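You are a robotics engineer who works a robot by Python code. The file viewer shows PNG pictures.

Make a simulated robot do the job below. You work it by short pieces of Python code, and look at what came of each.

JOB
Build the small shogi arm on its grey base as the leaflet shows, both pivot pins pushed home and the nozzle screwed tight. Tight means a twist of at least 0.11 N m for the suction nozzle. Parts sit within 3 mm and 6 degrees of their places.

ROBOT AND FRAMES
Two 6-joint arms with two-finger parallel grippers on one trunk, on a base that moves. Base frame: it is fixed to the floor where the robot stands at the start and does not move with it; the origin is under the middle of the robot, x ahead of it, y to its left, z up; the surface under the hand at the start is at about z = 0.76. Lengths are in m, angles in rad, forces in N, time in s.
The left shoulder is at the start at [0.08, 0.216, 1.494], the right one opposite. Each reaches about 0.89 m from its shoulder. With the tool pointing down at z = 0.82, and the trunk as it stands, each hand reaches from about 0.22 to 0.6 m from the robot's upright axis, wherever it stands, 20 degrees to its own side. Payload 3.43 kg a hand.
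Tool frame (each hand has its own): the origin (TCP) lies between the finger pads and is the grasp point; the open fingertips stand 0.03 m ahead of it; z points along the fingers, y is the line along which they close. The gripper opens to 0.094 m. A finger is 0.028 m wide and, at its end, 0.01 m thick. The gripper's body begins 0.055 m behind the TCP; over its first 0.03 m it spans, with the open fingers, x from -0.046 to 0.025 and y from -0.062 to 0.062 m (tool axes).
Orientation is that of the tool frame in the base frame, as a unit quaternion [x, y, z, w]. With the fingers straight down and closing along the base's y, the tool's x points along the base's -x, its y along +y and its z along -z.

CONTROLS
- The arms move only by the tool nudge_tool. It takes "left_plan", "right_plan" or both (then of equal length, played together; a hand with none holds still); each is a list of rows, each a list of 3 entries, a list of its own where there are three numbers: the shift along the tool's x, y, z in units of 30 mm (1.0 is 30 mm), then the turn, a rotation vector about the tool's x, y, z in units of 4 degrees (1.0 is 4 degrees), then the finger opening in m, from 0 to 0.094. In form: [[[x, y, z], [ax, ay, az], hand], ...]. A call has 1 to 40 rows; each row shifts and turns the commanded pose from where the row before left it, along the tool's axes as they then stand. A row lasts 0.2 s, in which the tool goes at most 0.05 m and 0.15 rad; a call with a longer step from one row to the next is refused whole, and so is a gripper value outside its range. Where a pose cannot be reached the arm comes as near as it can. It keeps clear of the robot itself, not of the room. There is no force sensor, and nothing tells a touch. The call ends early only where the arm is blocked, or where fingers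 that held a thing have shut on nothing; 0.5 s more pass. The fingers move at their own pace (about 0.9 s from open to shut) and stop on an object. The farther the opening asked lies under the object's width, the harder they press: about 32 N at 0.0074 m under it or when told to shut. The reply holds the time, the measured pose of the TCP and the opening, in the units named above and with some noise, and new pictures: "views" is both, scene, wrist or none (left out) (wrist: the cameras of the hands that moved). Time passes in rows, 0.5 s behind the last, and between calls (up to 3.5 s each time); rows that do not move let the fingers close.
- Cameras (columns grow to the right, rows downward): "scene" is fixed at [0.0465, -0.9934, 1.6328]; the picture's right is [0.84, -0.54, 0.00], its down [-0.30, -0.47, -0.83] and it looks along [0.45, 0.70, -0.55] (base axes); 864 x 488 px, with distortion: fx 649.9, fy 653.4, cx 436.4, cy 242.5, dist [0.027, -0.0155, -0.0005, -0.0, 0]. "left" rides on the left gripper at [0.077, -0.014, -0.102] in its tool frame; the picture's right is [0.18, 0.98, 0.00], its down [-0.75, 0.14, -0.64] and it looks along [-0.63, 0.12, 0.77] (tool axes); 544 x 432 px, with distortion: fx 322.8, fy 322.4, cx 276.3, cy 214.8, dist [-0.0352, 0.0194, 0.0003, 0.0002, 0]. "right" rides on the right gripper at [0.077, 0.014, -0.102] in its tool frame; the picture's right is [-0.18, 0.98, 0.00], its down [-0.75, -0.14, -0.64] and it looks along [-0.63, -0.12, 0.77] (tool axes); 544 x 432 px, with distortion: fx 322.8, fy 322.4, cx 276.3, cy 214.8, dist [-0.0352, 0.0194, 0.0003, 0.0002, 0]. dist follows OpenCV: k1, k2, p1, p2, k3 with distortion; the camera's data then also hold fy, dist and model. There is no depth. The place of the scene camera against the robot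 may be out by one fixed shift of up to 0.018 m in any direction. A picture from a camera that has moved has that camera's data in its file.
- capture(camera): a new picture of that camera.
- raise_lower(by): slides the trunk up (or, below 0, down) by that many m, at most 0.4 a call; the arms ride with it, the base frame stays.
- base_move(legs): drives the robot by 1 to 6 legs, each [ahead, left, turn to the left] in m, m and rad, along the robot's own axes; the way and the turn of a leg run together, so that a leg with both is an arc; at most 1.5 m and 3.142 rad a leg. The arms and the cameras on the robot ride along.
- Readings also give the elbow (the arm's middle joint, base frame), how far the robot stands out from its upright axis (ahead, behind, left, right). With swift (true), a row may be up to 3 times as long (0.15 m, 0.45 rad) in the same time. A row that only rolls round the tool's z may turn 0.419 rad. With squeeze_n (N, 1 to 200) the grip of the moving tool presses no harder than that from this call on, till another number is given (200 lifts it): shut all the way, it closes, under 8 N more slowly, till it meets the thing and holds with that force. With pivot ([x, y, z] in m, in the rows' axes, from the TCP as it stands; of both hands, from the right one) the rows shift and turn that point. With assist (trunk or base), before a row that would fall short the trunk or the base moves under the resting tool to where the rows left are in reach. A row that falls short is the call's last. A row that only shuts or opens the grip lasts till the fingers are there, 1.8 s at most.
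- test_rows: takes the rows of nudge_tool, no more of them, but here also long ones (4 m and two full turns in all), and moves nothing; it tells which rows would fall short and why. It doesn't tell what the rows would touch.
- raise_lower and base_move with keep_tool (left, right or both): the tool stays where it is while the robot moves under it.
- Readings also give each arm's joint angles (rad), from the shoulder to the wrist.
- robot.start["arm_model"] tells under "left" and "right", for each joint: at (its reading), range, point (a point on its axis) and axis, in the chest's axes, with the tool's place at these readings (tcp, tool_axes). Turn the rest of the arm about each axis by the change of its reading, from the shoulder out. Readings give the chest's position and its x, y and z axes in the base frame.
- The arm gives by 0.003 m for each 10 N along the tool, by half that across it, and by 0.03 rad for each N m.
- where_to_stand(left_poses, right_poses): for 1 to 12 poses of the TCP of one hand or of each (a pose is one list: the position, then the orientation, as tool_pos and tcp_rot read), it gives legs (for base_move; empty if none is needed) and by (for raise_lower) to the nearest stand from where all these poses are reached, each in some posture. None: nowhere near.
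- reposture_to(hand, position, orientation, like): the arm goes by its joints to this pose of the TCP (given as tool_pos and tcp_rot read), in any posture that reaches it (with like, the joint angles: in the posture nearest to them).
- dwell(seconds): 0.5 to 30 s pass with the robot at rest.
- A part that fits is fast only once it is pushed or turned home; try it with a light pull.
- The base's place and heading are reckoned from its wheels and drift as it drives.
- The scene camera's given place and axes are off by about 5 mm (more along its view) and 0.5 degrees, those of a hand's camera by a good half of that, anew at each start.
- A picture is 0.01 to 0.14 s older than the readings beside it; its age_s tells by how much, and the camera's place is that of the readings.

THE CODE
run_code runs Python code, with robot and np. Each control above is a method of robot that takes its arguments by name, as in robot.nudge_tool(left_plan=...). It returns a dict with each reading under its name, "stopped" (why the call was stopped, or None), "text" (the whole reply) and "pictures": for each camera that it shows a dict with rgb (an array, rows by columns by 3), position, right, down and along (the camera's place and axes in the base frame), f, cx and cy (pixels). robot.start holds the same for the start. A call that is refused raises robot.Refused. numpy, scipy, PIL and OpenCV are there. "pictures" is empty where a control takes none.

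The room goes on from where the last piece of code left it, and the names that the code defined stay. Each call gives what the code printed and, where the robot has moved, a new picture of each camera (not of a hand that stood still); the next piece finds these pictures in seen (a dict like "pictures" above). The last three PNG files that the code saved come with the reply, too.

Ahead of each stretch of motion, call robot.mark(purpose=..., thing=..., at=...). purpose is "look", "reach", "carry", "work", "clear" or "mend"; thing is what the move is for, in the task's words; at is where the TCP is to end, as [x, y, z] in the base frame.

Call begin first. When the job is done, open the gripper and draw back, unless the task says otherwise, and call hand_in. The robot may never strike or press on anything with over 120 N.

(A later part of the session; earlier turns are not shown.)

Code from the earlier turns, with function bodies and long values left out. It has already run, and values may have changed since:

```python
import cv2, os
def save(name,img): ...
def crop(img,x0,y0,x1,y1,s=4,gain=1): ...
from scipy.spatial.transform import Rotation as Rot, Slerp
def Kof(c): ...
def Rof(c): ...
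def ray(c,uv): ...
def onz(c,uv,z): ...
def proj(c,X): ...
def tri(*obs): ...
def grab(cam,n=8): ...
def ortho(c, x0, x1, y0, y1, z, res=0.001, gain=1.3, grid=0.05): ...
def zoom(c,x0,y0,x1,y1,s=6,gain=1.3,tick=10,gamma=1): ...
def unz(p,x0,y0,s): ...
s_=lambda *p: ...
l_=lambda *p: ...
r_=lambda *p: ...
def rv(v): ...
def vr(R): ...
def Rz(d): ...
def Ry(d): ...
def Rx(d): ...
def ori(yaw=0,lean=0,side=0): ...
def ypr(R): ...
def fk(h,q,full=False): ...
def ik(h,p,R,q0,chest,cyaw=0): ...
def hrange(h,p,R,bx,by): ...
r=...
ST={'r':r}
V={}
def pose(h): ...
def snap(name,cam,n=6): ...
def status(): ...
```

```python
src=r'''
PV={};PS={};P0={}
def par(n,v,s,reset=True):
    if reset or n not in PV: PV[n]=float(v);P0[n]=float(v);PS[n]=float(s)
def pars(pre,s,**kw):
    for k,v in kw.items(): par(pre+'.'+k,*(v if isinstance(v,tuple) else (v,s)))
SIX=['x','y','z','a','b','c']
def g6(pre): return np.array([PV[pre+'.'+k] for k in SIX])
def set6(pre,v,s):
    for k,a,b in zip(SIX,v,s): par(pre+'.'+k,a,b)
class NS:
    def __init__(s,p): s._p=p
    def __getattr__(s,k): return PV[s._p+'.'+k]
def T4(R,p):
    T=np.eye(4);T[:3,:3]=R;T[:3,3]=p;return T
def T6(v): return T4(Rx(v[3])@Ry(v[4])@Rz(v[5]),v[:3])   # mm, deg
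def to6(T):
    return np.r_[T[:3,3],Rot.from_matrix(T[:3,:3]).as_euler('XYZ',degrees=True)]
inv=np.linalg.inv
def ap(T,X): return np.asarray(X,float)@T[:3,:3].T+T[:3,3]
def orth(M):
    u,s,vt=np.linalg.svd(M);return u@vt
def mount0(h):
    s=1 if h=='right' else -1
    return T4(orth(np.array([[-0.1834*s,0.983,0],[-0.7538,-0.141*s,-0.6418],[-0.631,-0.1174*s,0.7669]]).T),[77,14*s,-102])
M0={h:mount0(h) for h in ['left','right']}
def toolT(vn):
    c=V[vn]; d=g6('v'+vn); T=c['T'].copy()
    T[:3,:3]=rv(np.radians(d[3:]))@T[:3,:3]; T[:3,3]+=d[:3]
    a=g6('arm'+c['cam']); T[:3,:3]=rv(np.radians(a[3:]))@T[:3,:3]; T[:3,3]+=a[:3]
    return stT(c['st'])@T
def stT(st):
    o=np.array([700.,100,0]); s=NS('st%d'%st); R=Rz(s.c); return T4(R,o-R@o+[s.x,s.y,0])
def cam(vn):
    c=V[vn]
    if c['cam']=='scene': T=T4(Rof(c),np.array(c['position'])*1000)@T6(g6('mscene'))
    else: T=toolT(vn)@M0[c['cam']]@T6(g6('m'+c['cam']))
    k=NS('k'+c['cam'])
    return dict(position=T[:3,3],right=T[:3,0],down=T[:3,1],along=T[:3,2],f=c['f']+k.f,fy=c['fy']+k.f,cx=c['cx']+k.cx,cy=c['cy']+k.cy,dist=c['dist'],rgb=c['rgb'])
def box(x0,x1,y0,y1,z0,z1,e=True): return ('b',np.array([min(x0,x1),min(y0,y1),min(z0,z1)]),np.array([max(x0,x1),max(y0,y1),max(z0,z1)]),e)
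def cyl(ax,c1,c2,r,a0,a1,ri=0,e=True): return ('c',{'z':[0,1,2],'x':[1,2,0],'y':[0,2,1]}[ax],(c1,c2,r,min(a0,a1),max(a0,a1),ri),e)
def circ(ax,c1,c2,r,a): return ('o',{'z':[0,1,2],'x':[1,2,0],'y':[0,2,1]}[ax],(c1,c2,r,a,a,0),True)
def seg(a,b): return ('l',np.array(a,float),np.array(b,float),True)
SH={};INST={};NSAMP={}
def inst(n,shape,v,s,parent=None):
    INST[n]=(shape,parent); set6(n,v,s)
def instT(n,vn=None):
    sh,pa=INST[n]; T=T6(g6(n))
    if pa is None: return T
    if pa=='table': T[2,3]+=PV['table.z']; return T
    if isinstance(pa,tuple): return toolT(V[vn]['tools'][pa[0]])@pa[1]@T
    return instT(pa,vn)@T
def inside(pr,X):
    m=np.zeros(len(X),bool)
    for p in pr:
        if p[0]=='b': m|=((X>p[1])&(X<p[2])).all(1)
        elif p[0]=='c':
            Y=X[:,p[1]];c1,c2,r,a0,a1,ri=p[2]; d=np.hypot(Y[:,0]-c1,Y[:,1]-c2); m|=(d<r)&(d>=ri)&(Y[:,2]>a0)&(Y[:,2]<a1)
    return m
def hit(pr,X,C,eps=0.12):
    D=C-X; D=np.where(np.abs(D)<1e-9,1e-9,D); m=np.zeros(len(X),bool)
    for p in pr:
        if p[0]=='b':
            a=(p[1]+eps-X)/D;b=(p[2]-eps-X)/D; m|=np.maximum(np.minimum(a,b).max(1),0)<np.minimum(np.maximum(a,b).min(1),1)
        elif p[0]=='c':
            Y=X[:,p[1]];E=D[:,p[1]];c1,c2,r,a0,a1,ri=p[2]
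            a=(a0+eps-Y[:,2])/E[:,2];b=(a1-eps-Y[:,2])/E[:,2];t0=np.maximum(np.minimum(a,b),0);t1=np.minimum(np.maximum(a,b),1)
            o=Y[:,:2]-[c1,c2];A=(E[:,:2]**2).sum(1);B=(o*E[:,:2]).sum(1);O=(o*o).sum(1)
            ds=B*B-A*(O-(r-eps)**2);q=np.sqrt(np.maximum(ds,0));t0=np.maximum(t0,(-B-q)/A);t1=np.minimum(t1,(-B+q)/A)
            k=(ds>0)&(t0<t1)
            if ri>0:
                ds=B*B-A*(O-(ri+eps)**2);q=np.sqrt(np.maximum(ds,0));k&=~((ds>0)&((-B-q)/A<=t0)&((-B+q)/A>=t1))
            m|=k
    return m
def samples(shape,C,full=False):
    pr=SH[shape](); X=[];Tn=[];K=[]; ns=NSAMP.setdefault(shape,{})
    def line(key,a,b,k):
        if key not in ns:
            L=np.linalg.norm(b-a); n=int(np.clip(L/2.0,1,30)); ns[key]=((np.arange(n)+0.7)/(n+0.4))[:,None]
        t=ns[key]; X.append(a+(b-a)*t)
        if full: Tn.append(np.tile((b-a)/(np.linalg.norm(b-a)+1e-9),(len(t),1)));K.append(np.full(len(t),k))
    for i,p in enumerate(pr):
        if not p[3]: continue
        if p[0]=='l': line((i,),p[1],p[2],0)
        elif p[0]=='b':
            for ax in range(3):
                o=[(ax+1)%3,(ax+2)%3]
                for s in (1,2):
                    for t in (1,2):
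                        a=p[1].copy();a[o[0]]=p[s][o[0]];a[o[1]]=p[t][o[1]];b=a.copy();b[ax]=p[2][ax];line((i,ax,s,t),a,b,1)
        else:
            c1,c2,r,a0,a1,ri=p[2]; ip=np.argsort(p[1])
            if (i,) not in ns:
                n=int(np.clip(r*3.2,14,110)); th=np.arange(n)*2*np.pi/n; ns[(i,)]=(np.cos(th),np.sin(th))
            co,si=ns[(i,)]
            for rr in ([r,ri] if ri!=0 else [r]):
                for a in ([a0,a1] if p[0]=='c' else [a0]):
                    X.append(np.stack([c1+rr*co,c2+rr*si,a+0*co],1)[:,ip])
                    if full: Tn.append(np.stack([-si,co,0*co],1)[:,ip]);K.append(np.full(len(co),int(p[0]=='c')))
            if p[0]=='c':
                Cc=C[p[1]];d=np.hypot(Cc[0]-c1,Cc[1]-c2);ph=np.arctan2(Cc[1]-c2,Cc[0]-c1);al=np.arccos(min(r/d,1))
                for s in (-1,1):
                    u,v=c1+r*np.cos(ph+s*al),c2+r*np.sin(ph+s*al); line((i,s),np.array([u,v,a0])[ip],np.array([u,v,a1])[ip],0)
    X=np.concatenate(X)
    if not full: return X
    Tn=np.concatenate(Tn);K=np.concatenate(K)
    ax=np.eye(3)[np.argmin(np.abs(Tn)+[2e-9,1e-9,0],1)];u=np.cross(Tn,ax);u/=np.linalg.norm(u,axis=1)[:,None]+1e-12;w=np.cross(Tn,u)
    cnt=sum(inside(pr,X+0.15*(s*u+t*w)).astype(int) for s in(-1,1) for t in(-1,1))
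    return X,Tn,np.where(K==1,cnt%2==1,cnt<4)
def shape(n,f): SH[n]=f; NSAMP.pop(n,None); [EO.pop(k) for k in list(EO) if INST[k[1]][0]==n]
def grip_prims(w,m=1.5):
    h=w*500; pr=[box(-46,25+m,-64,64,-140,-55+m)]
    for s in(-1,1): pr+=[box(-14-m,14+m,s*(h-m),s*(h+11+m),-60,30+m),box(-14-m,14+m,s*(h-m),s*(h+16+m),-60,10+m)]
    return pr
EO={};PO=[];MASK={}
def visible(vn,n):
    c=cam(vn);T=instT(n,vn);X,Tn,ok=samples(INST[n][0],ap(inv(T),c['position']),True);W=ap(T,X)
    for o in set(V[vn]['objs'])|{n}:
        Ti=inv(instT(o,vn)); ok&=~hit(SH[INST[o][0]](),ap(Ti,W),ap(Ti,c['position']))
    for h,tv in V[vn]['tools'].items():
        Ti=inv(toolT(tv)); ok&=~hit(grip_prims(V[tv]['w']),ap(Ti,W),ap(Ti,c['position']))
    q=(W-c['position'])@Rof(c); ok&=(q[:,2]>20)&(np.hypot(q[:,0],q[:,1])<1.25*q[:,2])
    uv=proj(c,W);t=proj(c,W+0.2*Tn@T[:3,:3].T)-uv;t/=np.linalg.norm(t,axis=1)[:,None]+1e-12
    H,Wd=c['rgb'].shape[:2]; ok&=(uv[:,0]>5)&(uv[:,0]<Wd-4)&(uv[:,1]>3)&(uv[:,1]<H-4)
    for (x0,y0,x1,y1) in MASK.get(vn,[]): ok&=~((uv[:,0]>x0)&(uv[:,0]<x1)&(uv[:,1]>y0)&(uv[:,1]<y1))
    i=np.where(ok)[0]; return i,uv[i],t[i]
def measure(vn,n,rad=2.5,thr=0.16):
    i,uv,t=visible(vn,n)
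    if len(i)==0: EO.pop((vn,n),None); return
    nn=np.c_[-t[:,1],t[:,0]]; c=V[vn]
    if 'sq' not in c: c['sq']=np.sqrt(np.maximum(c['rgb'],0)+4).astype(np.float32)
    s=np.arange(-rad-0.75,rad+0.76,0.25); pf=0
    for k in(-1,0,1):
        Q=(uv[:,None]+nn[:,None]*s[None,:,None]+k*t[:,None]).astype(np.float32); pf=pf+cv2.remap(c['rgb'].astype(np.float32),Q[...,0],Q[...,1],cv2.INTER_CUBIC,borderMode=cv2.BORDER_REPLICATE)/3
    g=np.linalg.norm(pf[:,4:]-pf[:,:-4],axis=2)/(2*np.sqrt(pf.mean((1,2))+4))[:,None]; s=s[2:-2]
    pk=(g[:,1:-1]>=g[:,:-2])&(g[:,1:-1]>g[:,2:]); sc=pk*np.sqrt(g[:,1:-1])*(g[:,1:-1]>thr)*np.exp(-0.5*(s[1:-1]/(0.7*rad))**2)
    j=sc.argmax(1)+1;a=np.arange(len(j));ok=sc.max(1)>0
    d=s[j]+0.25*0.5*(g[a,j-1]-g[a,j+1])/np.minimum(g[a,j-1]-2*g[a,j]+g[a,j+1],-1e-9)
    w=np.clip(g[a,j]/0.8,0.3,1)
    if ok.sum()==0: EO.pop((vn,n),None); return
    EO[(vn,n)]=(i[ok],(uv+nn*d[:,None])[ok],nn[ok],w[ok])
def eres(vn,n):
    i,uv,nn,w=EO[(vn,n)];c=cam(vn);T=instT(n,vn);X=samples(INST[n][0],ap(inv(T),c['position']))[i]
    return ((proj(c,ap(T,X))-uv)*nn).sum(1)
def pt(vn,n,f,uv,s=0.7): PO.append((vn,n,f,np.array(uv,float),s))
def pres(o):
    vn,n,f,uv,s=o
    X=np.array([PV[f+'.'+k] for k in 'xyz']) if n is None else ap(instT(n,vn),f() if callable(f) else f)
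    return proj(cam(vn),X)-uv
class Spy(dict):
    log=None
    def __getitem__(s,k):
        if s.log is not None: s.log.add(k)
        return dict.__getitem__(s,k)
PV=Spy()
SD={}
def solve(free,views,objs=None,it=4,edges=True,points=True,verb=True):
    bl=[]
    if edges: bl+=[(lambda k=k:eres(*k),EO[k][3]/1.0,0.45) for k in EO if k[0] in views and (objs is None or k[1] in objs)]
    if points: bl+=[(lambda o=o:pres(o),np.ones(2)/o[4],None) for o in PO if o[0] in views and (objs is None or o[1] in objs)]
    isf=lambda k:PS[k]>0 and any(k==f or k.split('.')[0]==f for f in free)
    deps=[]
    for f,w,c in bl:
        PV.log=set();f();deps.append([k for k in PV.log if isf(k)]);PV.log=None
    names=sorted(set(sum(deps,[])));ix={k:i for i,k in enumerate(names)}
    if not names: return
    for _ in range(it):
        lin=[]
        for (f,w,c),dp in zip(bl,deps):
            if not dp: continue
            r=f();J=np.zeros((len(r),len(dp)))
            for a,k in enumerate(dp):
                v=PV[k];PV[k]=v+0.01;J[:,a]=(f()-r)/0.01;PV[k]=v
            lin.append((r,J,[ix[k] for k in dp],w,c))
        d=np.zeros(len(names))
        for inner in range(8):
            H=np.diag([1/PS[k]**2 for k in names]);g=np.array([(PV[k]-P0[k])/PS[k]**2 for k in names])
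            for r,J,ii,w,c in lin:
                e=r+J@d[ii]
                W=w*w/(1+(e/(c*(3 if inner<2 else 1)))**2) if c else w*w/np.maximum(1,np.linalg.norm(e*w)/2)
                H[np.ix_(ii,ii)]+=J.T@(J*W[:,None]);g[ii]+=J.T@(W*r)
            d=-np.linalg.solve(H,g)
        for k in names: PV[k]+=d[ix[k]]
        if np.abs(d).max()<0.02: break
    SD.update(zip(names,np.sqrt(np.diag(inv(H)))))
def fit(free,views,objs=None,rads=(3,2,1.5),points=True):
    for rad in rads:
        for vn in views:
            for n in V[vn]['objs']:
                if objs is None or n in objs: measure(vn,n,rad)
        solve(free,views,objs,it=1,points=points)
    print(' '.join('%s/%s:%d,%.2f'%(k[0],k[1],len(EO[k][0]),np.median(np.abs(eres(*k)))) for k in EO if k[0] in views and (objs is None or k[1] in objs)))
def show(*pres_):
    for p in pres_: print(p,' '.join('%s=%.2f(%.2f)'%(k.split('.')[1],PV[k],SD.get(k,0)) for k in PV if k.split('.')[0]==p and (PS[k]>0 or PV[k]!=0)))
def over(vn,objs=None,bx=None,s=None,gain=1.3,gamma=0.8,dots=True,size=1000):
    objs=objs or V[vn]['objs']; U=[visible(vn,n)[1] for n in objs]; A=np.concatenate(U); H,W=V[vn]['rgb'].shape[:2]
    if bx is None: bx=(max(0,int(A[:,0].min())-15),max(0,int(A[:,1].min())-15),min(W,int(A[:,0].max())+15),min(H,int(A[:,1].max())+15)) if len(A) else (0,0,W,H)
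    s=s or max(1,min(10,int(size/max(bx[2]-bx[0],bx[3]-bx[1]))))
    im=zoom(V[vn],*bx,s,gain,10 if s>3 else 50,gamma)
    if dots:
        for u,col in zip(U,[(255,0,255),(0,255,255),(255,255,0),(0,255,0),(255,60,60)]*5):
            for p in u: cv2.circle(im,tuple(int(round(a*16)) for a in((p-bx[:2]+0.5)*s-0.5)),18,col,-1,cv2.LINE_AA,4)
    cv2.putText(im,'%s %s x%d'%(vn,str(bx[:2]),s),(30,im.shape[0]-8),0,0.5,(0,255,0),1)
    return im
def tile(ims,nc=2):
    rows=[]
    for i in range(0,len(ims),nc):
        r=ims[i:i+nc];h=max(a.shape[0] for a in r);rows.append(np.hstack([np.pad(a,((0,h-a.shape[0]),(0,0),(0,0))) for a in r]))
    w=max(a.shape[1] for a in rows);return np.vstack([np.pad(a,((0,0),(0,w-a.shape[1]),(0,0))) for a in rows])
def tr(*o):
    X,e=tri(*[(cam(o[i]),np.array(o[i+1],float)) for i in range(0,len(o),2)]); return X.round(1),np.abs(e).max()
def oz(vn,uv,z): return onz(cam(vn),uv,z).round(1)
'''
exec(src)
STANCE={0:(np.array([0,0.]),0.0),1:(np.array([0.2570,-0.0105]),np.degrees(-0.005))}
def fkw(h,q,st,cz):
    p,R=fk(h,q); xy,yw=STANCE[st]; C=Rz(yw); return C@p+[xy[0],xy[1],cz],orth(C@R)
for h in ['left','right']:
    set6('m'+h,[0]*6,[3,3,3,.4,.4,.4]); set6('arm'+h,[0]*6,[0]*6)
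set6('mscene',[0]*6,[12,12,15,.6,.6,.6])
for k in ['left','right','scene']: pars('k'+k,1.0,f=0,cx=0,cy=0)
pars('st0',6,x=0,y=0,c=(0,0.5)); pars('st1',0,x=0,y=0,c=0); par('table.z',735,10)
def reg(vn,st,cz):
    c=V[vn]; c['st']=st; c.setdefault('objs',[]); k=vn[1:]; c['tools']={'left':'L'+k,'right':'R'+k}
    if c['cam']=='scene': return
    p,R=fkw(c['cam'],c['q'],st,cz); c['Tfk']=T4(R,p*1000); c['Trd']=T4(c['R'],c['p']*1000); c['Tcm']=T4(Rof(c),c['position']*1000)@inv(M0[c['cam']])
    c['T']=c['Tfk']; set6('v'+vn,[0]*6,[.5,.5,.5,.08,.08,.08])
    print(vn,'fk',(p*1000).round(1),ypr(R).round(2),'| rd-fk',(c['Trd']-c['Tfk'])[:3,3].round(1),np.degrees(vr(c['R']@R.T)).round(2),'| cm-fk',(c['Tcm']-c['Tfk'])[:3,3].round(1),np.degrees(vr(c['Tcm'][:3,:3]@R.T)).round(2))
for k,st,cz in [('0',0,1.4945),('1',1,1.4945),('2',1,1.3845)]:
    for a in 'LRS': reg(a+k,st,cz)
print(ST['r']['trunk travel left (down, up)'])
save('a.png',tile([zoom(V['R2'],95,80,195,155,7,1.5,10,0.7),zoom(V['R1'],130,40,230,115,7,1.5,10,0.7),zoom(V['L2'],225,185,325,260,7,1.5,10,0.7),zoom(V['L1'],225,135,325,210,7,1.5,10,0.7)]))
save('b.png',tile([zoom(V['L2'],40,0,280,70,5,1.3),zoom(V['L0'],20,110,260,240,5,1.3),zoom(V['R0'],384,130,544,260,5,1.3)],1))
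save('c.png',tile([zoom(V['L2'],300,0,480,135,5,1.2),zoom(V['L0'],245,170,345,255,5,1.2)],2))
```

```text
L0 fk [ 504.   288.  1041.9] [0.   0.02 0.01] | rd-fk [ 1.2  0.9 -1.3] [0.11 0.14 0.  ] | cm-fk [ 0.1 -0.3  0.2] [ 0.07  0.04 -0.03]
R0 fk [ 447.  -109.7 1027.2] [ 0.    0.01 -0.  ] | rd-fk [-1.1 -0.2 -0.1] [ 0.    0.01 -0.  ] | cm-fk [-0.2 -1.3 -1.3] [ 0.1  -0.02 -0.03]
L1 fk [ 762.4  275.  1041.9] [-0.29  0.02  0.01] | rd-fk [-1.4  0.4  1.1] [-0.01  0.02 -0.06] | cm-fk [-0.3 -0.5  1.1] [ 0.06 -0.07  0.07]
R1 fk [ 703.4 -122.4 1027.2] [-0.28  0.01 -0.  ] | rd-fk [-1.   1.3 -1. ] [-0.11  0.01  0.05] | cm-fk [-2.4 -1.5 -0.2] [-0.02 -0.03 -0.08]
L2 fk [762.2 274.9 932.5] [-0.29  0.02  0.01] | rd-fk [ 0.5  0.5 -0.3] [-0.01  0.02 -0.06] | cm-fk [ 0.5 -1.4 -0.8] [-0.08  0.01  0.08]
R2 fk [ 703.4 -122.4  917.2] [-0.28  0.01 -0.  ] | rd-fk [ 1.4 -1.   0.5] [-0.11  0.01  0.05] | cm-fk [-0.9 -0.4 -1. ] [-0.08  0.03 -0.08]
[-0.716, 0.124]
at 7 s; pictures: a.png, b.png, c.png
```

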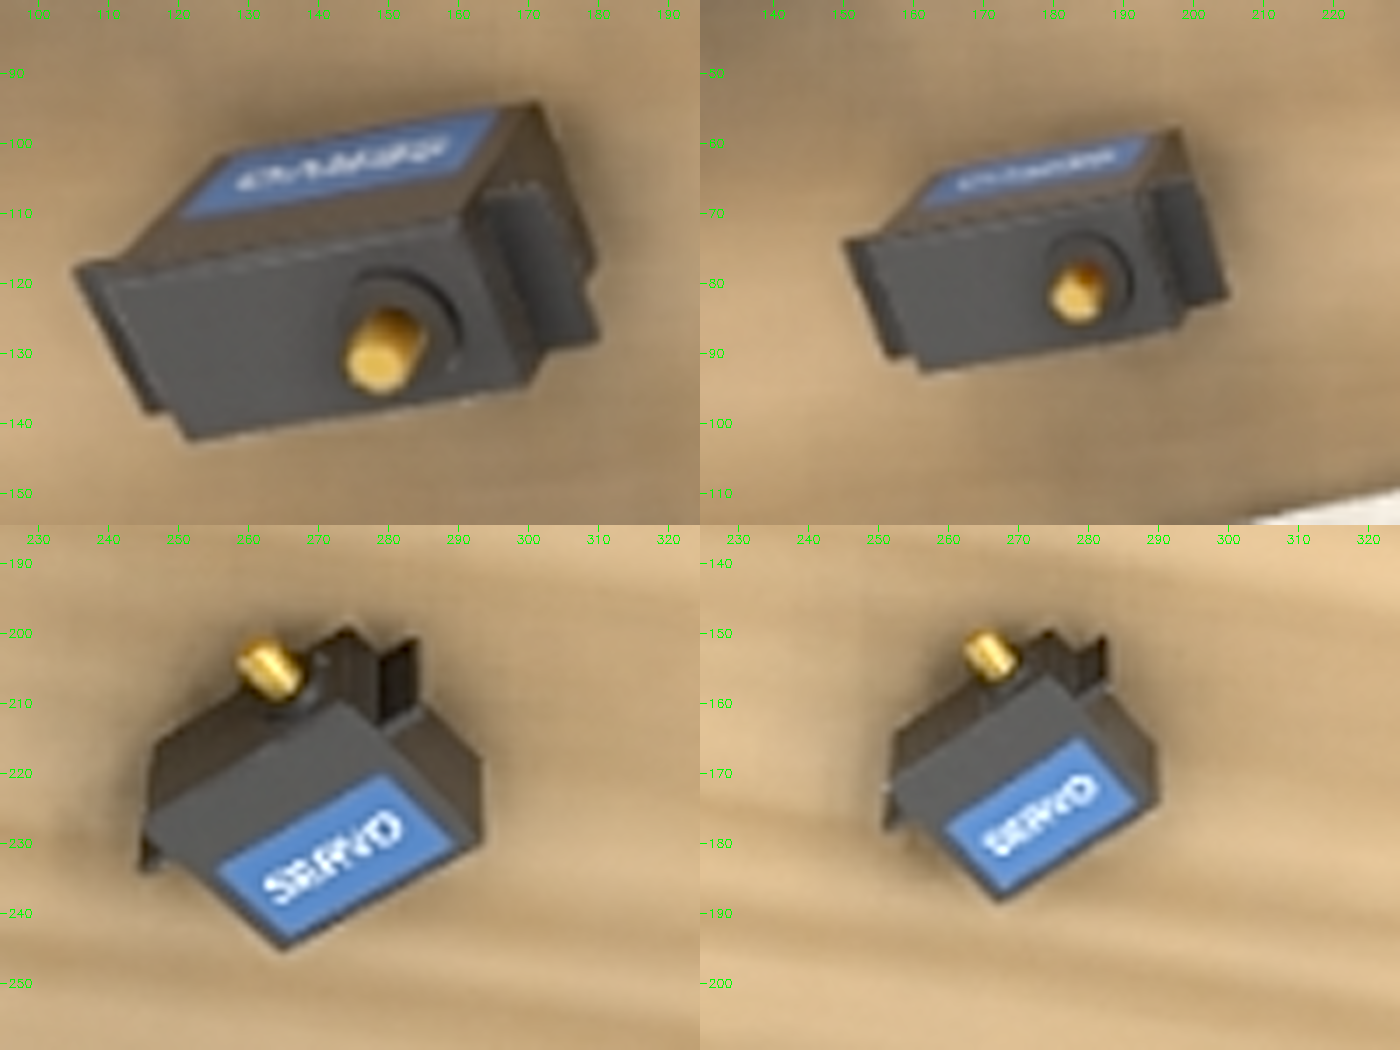

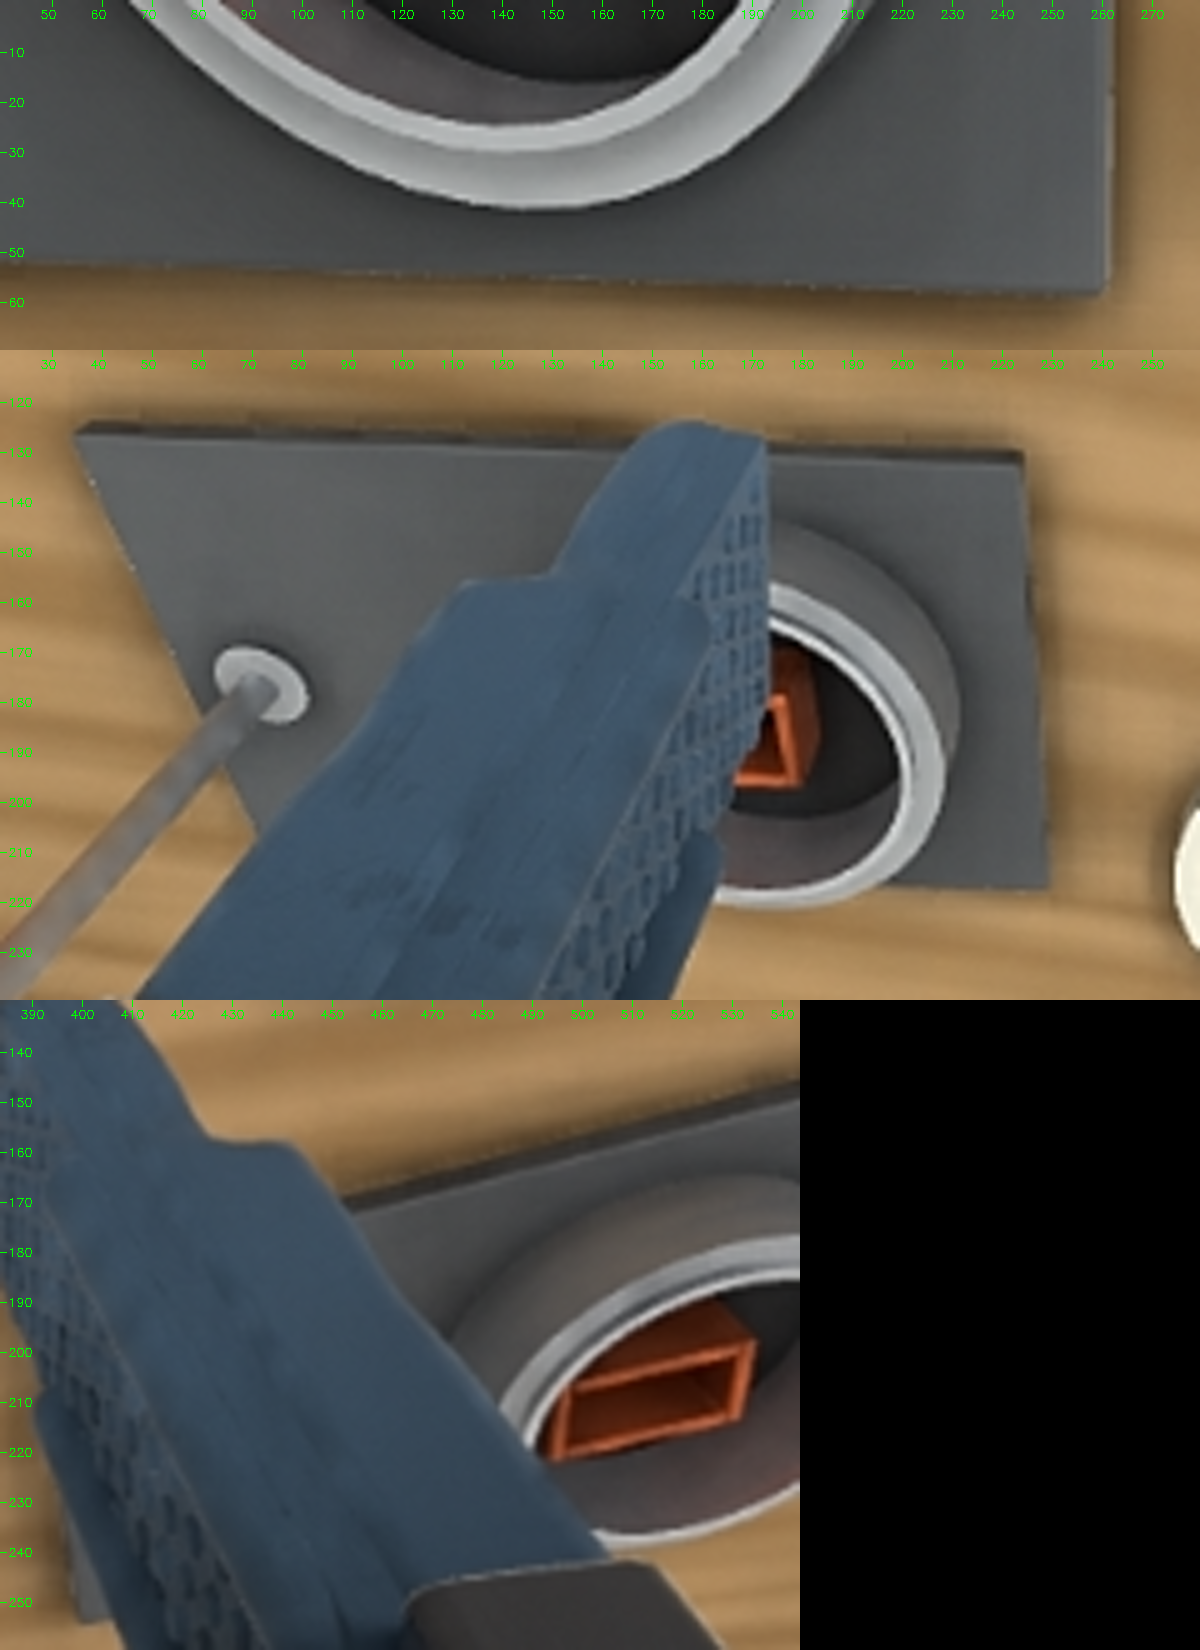

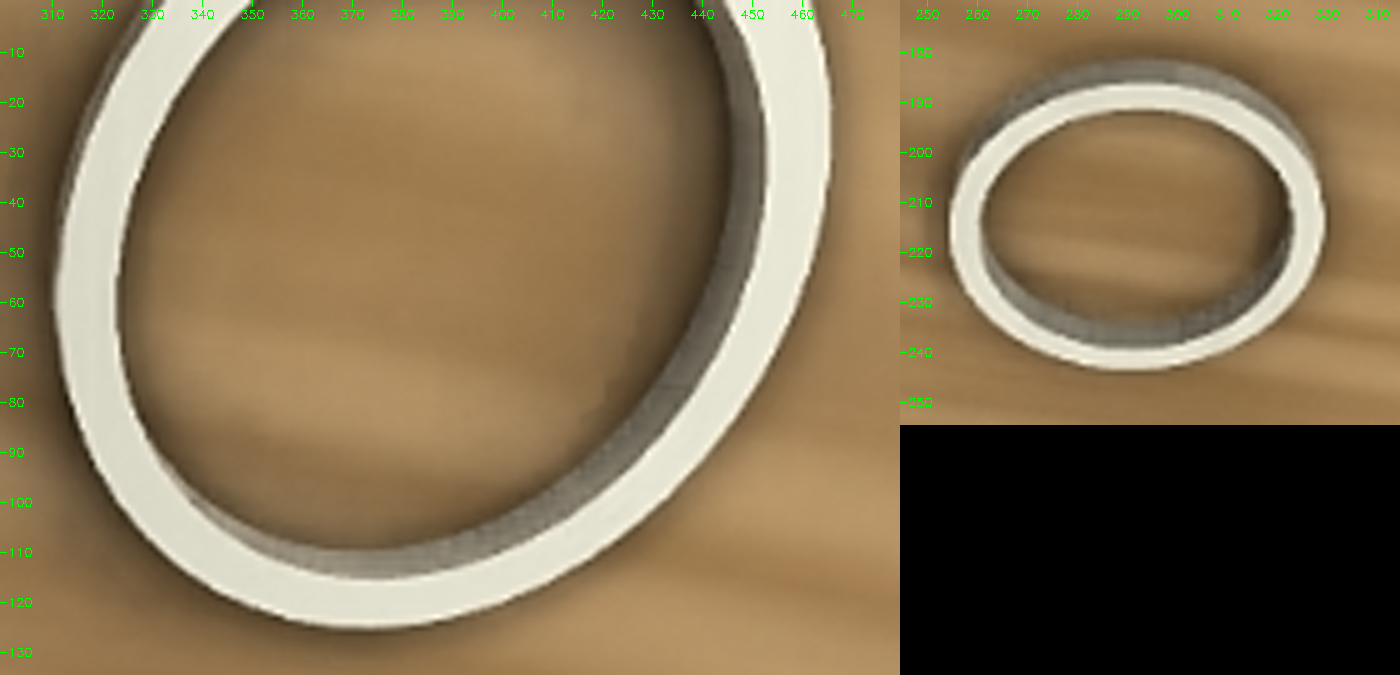

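```python
def fp(name,*o,s=0.7):
    X,e=tr(*o); pars(name,100,x=X[0],y=X[1],z=X[2]); FP.append(name)
    for i in range(0,len(o),2): pt(o[i],None,name,o[i+1],s)
FP=[]
fp('pA0','R2',(148.7,131.3),'R1',(182.7,81.9),'R0',(238.5,257.3),'S0',(510.4,316.6))
fp('pA1','R2',(110,121),'R1',(154,75)); fp('pA2','R2',(159.5,111.5),'R1',(191.5,67.5)); fp('pA3','R2',(170,134.5),'R1',(198.3,86)); fp('pA4','R2',(121.5,142.3),'R1',(160.7,92.8),'R0',unz((556,523),0,50,2.5)); fp('pA5','R2',(171.3,94),'R1',(198,58),'R0',unz((615,457),0,50,2.5))
fp('pC1','L2',(274,210.5),'L1',(275,157));fp('pC2','L2',(293.5,229.5),'L1',(290,174));fp('pC3','L2',(265,245.5),'L1',(267.7,188.4));fp('pC4','L2',(246,226),'L1',(252.5,171))
fp('pnr','L0',(34.5,126.7),'S0',(424.9,281.4)); fp('pnl','L0',(224.5,132.4),'S0',(364.6,238.9)); fp('pfl','L0',(228.8,217),'L2',(260,58.5),'L1',(265,31.5)); fp('pfr','R0',(400,254),'R1',(424,98),'R2',(470,143),'S0',(470.1,259.4))
fp('pfoot','R1',(449,26),'R2',(514,54),'L0',(71.7,176.7),'S0',(441.4,263.1))
fp('pleaf','R0',(276.9,256.9),'R1',(246.5,106.5),'R2',(237.75,153.5),'S0',(514.2,311.2))
sp=lambda *p:unz(p,290,160,4); lp=lambda *p:unz(p,0,0,2.5); rp=lambda *p:unz(p,0,50,2.5)
fp('pb1','S0',sp(311,475),'L0',lp(180,117),'R0',rp(1153,146)); fp('pb2','S0',sp(343,461),'L0',lp(192,166),'R0',rp(1148,186)); fp('pb3','S0',sp(103,264),'L0',lp(805,206)); fp('pb4','S0',sp(133,256),'L0',lp(797,250))
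fp('pstud','S0',sp(314,437),'L0',lp(203,156),'R0',rp(1194,171)); fp('phole','S0',sp(126,268),'L0',lp(767,222)); fp('pw','S0',sp(88,366),'L0',lp(596,22))
fp('pfork','S0',sp(1035,766),'R0',rp(74,635)); fp('pk1','S0',sp(1035,1045),'R0',rp(148,440)); fp('pk2','S0',sp(1033,1095),'R0',rp(178,402))
fp('pk3','S0',sp(835,712),'R0',rp(529,454),'R2',(81.7,62),'R1',(140,31)); fp('pnoz','S0',sp(544,862),'R0',rp(423,173))
fp('pm1','L1',(63.2,96),'S0',sp(821,354)); fp('pm2','L1',(67.8,113.3),'S0',sp(846,347))
ALL=[a+k for k in '012' for a in 'LRS']
solve(FP+['mleft','mright','mscene','st0']+['v'+v for v in ALL],ALL)
show('mleft','mright','mscene','st0')
for f in FP: print(f,[round(PV[f+'.'+k],1) for k in 'xyz'],[(o[0],pres(o).round(1).tolist()) for o in PO if o[2]==f])
```

```text
mleft x=-0.15(2.56) y=0.21(2.50) z=0.91(2.66) a=0.14(0.29) b=-0.02(0.28) c=-0.01(0.28)
mright x=-0.65(2.52) y=-0.76(2.41) z=-0.26(2.62) a=0.00(0.22) b=-0.08(0.27) c=0.04(0.25)
mscene x=-0.63(7.13) y=-10.97(7.30) z=4.03(9.38) a=0.31(0.29) b=-0.36(0.27) c=-0.17(0.36)
st0 x=0.24(1.93) y=-0.51(1.32) c=-0.06(0.25)
pA0 [np.float64(707.9), np.float64(-217.7), np.float64(804.2)] [('R2', [-0.3, -0.3]), ('R1', [0.5, 0.2]), ('R0', [-0.1, 0.6]), ('S0', [-0.1, 0.4])]
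pA1 [np.float64(698.1), np.float64(-246.6), np.float64(795.3)] [('R2', [-0.2, -0.2]), ('R1', [0.3, 0.3])]
pA2 [np.float64(697.9), np.float64(-206.7), np.float64(797.8)] [('R2', [-0.1, -0.0]), ('R1', [0.1, 0.1])]
pA3 [np.float64(716.0), np.float64(-206.2), np.float64(797.9)] [('R2', [0.0, 0.0]), ('R1', [-0.0, -0.0])]
pA4 [np.float64(716.2), np.float64(-247.4), np.float64(794.1)] [('R2', [-0.2, -0.1]), ('R1', [0.5, 0.0]), ('R0', [-0.4, 0.1])]
pA5 [np.float64(698.0), np.float64(-207.4), np.float64(761.8)] [('R2', [0.1, -0.1]), ('R1', [-0.1, 0.1]), ('R0', [-0.1, 0.1])]
pC1 [np.float64(890.4), np.float64(296.1), np.float64(778.4)] [('L2', [0.1, 0.0]), ('L1', [-0.1, -0.0])]
pC2 [np.float64(910.8), np.float64(320.4), np.float64(780.4)] [('L2', [-0.2, 0.0]), ('L1', [0.3, -0.0])]
pC3 [np.float64(937.4), np.float64(294.4), np.float64(783.0)] [('L2', [0.1, 0.0]), ('L1', [-0.1, -0.0])]
pC4 [np.float64(915.9), np.float64(270.5), np.float64(779.2)] [('L2', [0.1, 0.0]), ('L1', [-0.1, -0.0])]
pnr [np.float64(647.4), np.float64(10.6), np.float64(771.9)] [('L0', [-0.0, 0.0]), ('S0', [-0.0, 0.0])]
pnl [np.float64(615.4), np.float64(242.5), np.float64(767.8)] [('L0', [0.0, -0.0]), ('S0', [0.0, -0.0])]
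pfl [np.float64(752.4), np.float64(260.7), np.float64(768.7)] [('L0', [0.2, -0.0]), ('L2', [0.1, 0.2]), ('L1', [-0.3, -0.3])]
pfr [np.float64(783.3), np.float64(29.6), np.float64(770.0)] [('R0', [0.1, -0.1]), ('R1', [0.2, -0.3]), ('R2', [-0.3, 0.2]), ('S0', [0.1, -0.2])]
pfoot [np.float64(712.5), np.float64(43.6), np.float64(776.9)] [('R1', [-0.3, -0.1]), ('R2', [0.2, 0.1]), ('L0', [0.0, -0.0]), ('S0', [0.1, 0.1])]
pleaf [np.float64(758.7), np.float64(-169.3), np.float64(763.9)] [('R0', [-0.0, -0.3]), ('R1', [0.2, 0.3]), ('R2', [-0.2, -0.2]), ('S0', [0.1, -0.3])]
pb1 [np.float64(541.6), np.float64(80.0), np.float64(779.9)] [('S0', [0.5, -0.4]), ('L0', [0.0, -0.0]), ('R0', [-0.1, -0.3])]
pb2 [np.float64(561.0), np.float64(80.9), np.float64(780.1)] [('S0', [0.0, 0.0]), ('L0', [-0.1, 0.2]), ('R0', [0.0, -0.2])]
pb3 [np.float64(530.0), np.float64(343.0), np.float64(781.4)] [('S0', [-0.1, 0.0]), ('L0', [-0.0, 0.0])]
pb4 [np.float64(550.4), np.float64(345.1), np.float64(779.1)] [('S0', [-0.3, 0.2]), ('L0', [-0.1, 0.1])]
pstud [np.float64(550.8), np.float64(93.3), np.float64(793.1)] [('S0', [0.3, -0.0]), ('L0', [0.1, -0.4]), ('R0', [0.1, 0.3])]
phole [np.float64(539.2), np.float64(328.0), np.float64(783.3)] [('S0', [-0.1, 0.0]), ('L0', [-0.0, 0.0])]
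pw [np.float64(478.0), np.float64(245.5), np.float64(779.6)] [('S0', [-0.1, 0.0]), ('L0', [-0.0, 0.1])]
pfork [np.float64(616.4), np.float64(-424.0), np.float64(920.7)] [('S0', [0.1, -0.1]), ('R0', [-0.0, -0.1])]
pk1 [np.float64(606.9), np.float64(-453.8), np.float64(793.8)] [('S0', [0.4, -0.4]), ('R0', [-0.1, -0.5])]
pk2 [np.float64(608.2), np.float64(-453.7), np.float64(760.3)] [('S0', [-0.4, 0.4]), ('R0', [0.1, 0.4])]
pk3 [np.float64(657.9), np.float64(-244.6), np.float64(794.0)] [('S0', [-0.4, 0.0]), ('R0', [0.3, 0.1]), ('R2', [0.7, 0.5]), ('R1', [-1.5, -0.8])]
pnoz [np.float64(493.7), np.float64(-243.9), np.float64(781.0)] [('S0', [-0.1, 0.1]), ('R0', [0.0, 0.1])]
pm1 [np.float64(860.3), np.float64(38.3), np.float64(767.7)] [('L1', [-0.1, 0.2]), ('S0', [-0.4, 0.3])]
pm2 [np.float64(881.5), np.float64(38.5), np.float64(766.5)] [('L1', [0.1, -0.2]), ('S0', [0.3, -0.2])]
at 7 s; pictures: none, as the robot has not moved
```

```python
par('table.z',761,5)
pars('sv',1.5,T=20,L=40,H=36,t0=26,t1=28.5,TL=54,sy=10,br=6.3,bh=2,sr=3,sh=9,ly=17,l0=2,l1=20)
def servo():
    s=NS('sv'); o=[box(-s.T/2,s.T/2,-s.L/2,s.L/2,0,s.H),box(-s.T/2,s.T/2,-s.TL/2,s.TL/2,s.t0,s.t1),cyl('z',0,s.sy,s.br,s.H,s.H+s.bh),cyl('z',0,s.sy,s.sr,s.H+s.bh,s.H+s.sh)]
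    for x in(-s.T/2-.2,s.T/2+.2):
        c=[(x,-s.ly,s.l0),(x,s.ly,s.l0),(x,s.ly,s.l1),(x,-s.ly,s.l1)]; o+=[seg(c[i-1],c[i]) for i in range(4)]
    return o
def servoL():
    # origin: bottom face (on the table), x=0 at the back of the case, shaft toward -x
    s=NS('sv'); o=[box(0,-s.H,-s.L/2,s.L/2,0,s.T),box(-s.t0,-s.t1,-s.TL/2,s.TL/2,0,s.T),cyl('x',s.sy,s.T/2,s.br,-s.H,-s.H-s.bh),cyl('x',s.sy,s.T/2,s.sr,-s.H-s.bh,-s.H-s.sh)]
    z=s.T+.2;c=[(-s.l0,-s.ly,z),(-s.l0,s.ly,z),(-s.l1,s.ly,z),(-s.l1,-s.ly,z)]
    return o+[seg(c[i-1],c[i]) for i in range(4)]
shape('servo',servo);shape('servoL',servoL)
FL=[20,20,0,0,0,20]
inst('A','servo',[707.5,-227,0,0,0,0],FL,'table')
inst('C','servoL',[924,307.4,0,0,0,45],FL,'table')
pars('rg',3,ro=55,ri=46,h=10); shape('ring',lambda:[cyl('z',0,0,PV['rg.ro'],0,PV['rg.h'],PV['rg.ri'])])
def cfit(X):
    A=np.c_[2*X[:,:2],np.ones(len(X))];s=np.linalg.lstsq(A,(X[:,:2]**2).sum(1),rcond=None)[0];return np.r_[s[:2],np.sqrt(s[2]+s[0]**2+s[1]**2)].round(1)
c=cfit(oz('L0',[(254.5,215),(292,186),(329.3,214),(290,243.5)],771));print(c,cfit(oz('L2',[(310.5,60),(372,125.5),(465.5,28),(333,0)],771)),cfit(oz('L2',[(323,60),(373,115),(452.5,30),(348,0)],771)))
inst('ring','ring',[c[0],c[1],0,0,0,0],[20,20,0,0,0,0],'table')
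for z in(795,800,805):
    print(z,'outer',cfit(oz('L2',[(66,0),(100,28),(146,41),(190,25),(208,0)],z)),cfit(oz('L0',[(175,156),(195,167),(208.5,192),(198,215),(175,221)],z)),'lip in',cfit(oz('L2',[(85,0),(110,17),(140,24.3),(170,17),(188,0)],z)),cfit(oz('L0',[(174,165),(190,175),(200,194),(193,211),(173,217)],z)),cfit(oz('R0',[(490,218),(510,196),(540,185.7),(510,236),(540,226.5)],z)))
print('pocket',tr('R0',(534.5,198),'L0',(176.5,178.5),'S0',sp(428,291)),tr('R0',(532,213),'L0',(179.7,197),'S0',sp(463,275)),oz('R0',[(495,206),(494,221.5)],785))
print('rest',oz('S0',sp(610,150),905))
save('a.png',tile([zoom(V['S0'],375,175,480,290,8,1.8),zoom(V['S0'],480,215,550,265,8,1.8)]))
```

```text
[732.9 354.   56.4] [732.2 354.   56.7] [731.3 353.7  47.8]
795 outer [694.9 174.4  54.2] [697.5 176.9  54.8] lip in [693.8 173.9  45.4] [700.5 175.6  44.5] [702.5 183.5  43.9]
800 outer [694.7 176.3  53. ] [693.6 178.3  53.9] lip in [693.7 175.8  44.4] [696.6 177.1  43.9] [697.6 179.2  43.2]
805 outer [694.6 178.1  51.9] [689.7 179.7  53.2] lip in [693.2 177.5  43.8] [692.7 178.5  43.2] [692.5 175.1  42.5]
pocket (array([677.1, 188.9, 795.1]), np.float64(0.7)) (array([704.4, 193.3, 795.7]), np.float64(0.9)) [[692.4 148.2 785. ]
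 [722.3 153.7 785. ]]
rest [756.6 110.6 905. ]
at 7 s; pictures: a.png
```

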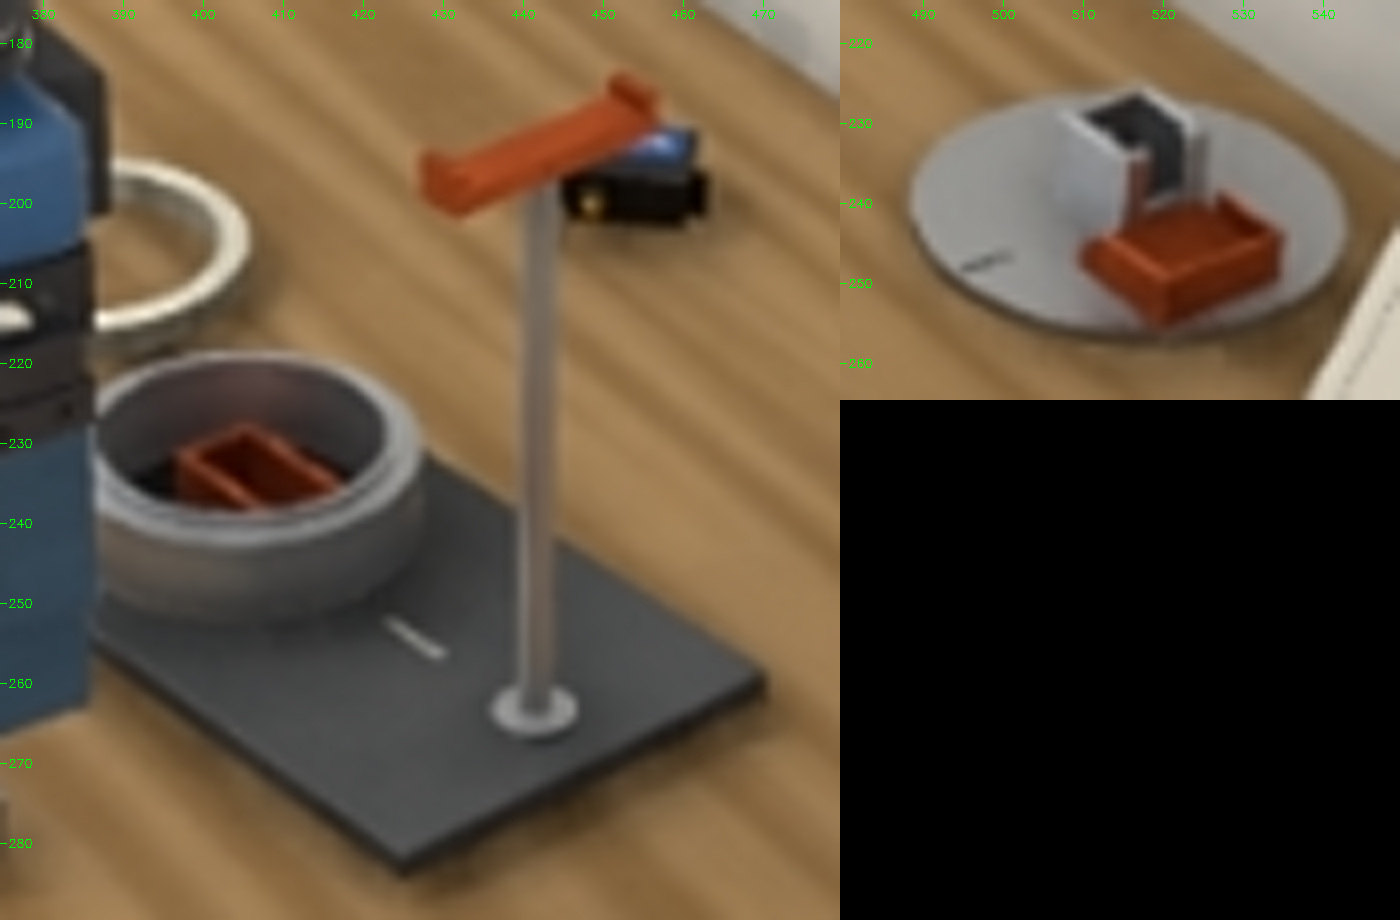

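```python
def vert(vn,uv,xy):
    c=cam(vn);d=ray(c,uv);p=c['position'];t=(np.array(xy)-p[:2])@d[:2]/(d[:2]@d[:2]);return (p+t*d).round(1)
print('rest top',vert('S0',(442.3,192.5),(712.5,43.6)))
zr=vert('S0',(442.3,192.5),(712.5,43.6))[2]
print(oz('S0',[(432,200),(456.5,189),(427.5,196.5),(451.5,186.5)],zr),oz('R0',[(495,206),(494,221.5),(534.5,198),(532,213)],795))
pars('bs',3,hx=69,y0=-159,y1=76,h=8,R=54,H=39,lr=46.5,ri=43.5,lh=44,px=13.7,pix=10.8,py=-10,pl=23.7,pil=20.8,ph=34,pf=(12,3),qx=0,qy=-135,fr=12,fh=13,qr=4.5,rz=zr-761,rt=5,rx=34,ry=8,re=4,rh=5,m0=-70,m1=-97)
def base():
    s=NS('bs')
    o=[box(-s.hx,s.hx,s.y0,s.y1,0,s.h),cyl('z',0,0,s.R,s.h,s.H,s.ri),cyl('z',0,0,s.lr,s.H,s.lh,s.ri),cyl('z',s.qx,s.qy,s.fr,s.h,s.fh),cyl('z',s.qx,s.qy,s.qr,s.fh,s.rz-s.rt),box(s.qx-s.rx,s.qx+s.rx,s.qy-s.ry,s.qy+s.ry,s.rz-s.rt,s.rz)]
    for k in(-1,1):
        o+=[box(k*s.pix,k*s.px,s.py-s.pl,s.py+s.pl,s.h,s.ph),box(-s.pix,s.pix,s.py+k*s.pil,s.py+k*s.pl,s.h,s.ph),box(s.qx+k*s.rx,s.qx+k*(s.rx-s.re),s.qy-s.ry,s.qy+s.ry,s.rz,s.rz+s.rh)]
    return o
shape('base',base); inst('base','base',[694.3,177,0,0,0,7.9],FL,'table')
t1=lambda *p:unz(p,0,70,8)
print('socket',tr('L1',t1(597,620),'S0',(507,229)),tr('L1',t1(646,805),'S0',(517.5,225.5)),tr('L1',t1(375,596),'S0',(515,234.5)),tr('L1',t1(430,778),'S0',(525.5,230.5)))
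print('pocket',tr('L1',t1(108,410),'S0',(520.3,249.5)),tr('L1',t1(218,683),'S0',(535,244)),tr('L1',t1(178,365),'S0',(520.3,255.3)))
print('disc',cfit(oz('L1',[t1(185,335),t1(440,198),t1(800,345),t1(1024,660),t1(700,937),t1(280,715)],766)),oz('L1',[t1(445,402),t1(420,403),t1(342,410),t1(315,437)],770))
pars('fa',3,w=20,h=20,y0=-218,y1=46,sy=33,sr=2.7,sh=13,hy=-203,hr=4.5,pz=10,pr=2.7)
def fore():
    s=NS('fa');return [box(-s.w/2,s.w/2,s.y0,s.y1,0,s.h),cyl('z',0,s.sy,s.sr,s.h,s.h+s.sh),circ('z',0,s.hy,s.hr,s.h)]
PS['fa.y1']=0
shape('fore',fore); inst('fore','fore',[549.4,126.4,0,0,0,182.4],FL,'table')
for vn,o in dict(L0='base ring fore',R0='base A fore',S0='base ring fore A C',L1='base ring C',L2='base ring C',R1='base A',R2='base A',S1='base fore').items(): V[vn]['objs']=o.split()
MASK['S0']=[(330,90,388,270)];MASK['S1']=[(330,90,402,242),(400,150,445,218)]
save('a.png',tile([over('L0',size=1000),over('R0',['base'],size=700),over('S0',['base'],size=700),over('R2',['A'],size=700)]))
```

```text
rest top [713.4  43.  961.5]
[[677.7  27.5 961.5]
 [747.8  39.6 961.5]
 [677.6  45.2 961.5]
 [744.8  54.8 961.5]] [[683.  141.1 795. ]
 [712.  146.4 795. ]
 [678.4 189.3 795. ]
 [705.3 194.2 795. ]]
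socket (array([908.5,  54.8, 797.5]), np.float64(0.0)) (array([941.5,  55.2, 796.6]), np.float64(0.3)) (array([909. ,  23.7, 798.7]), np.float64(0.3)) (array([940.9,  23.8, 799. ]), np.float64(0.1))
pocket (array([893.5, -17.4, 784.3]), np.float64(0.0)) (array([939.5, -16. , 783.1]), np.float64(0.4)) (array([894.2, -17.7, 767.4]), np.float64(0.4))
disc [926.6  37.9  66. ] [[891.3  23.2 770. ]
 [892.2  19.4 770. ]
 [895.5   7.2 770. ]
 [900.9   1.8 770. ]]
at 7 s; pictures: a.png
```

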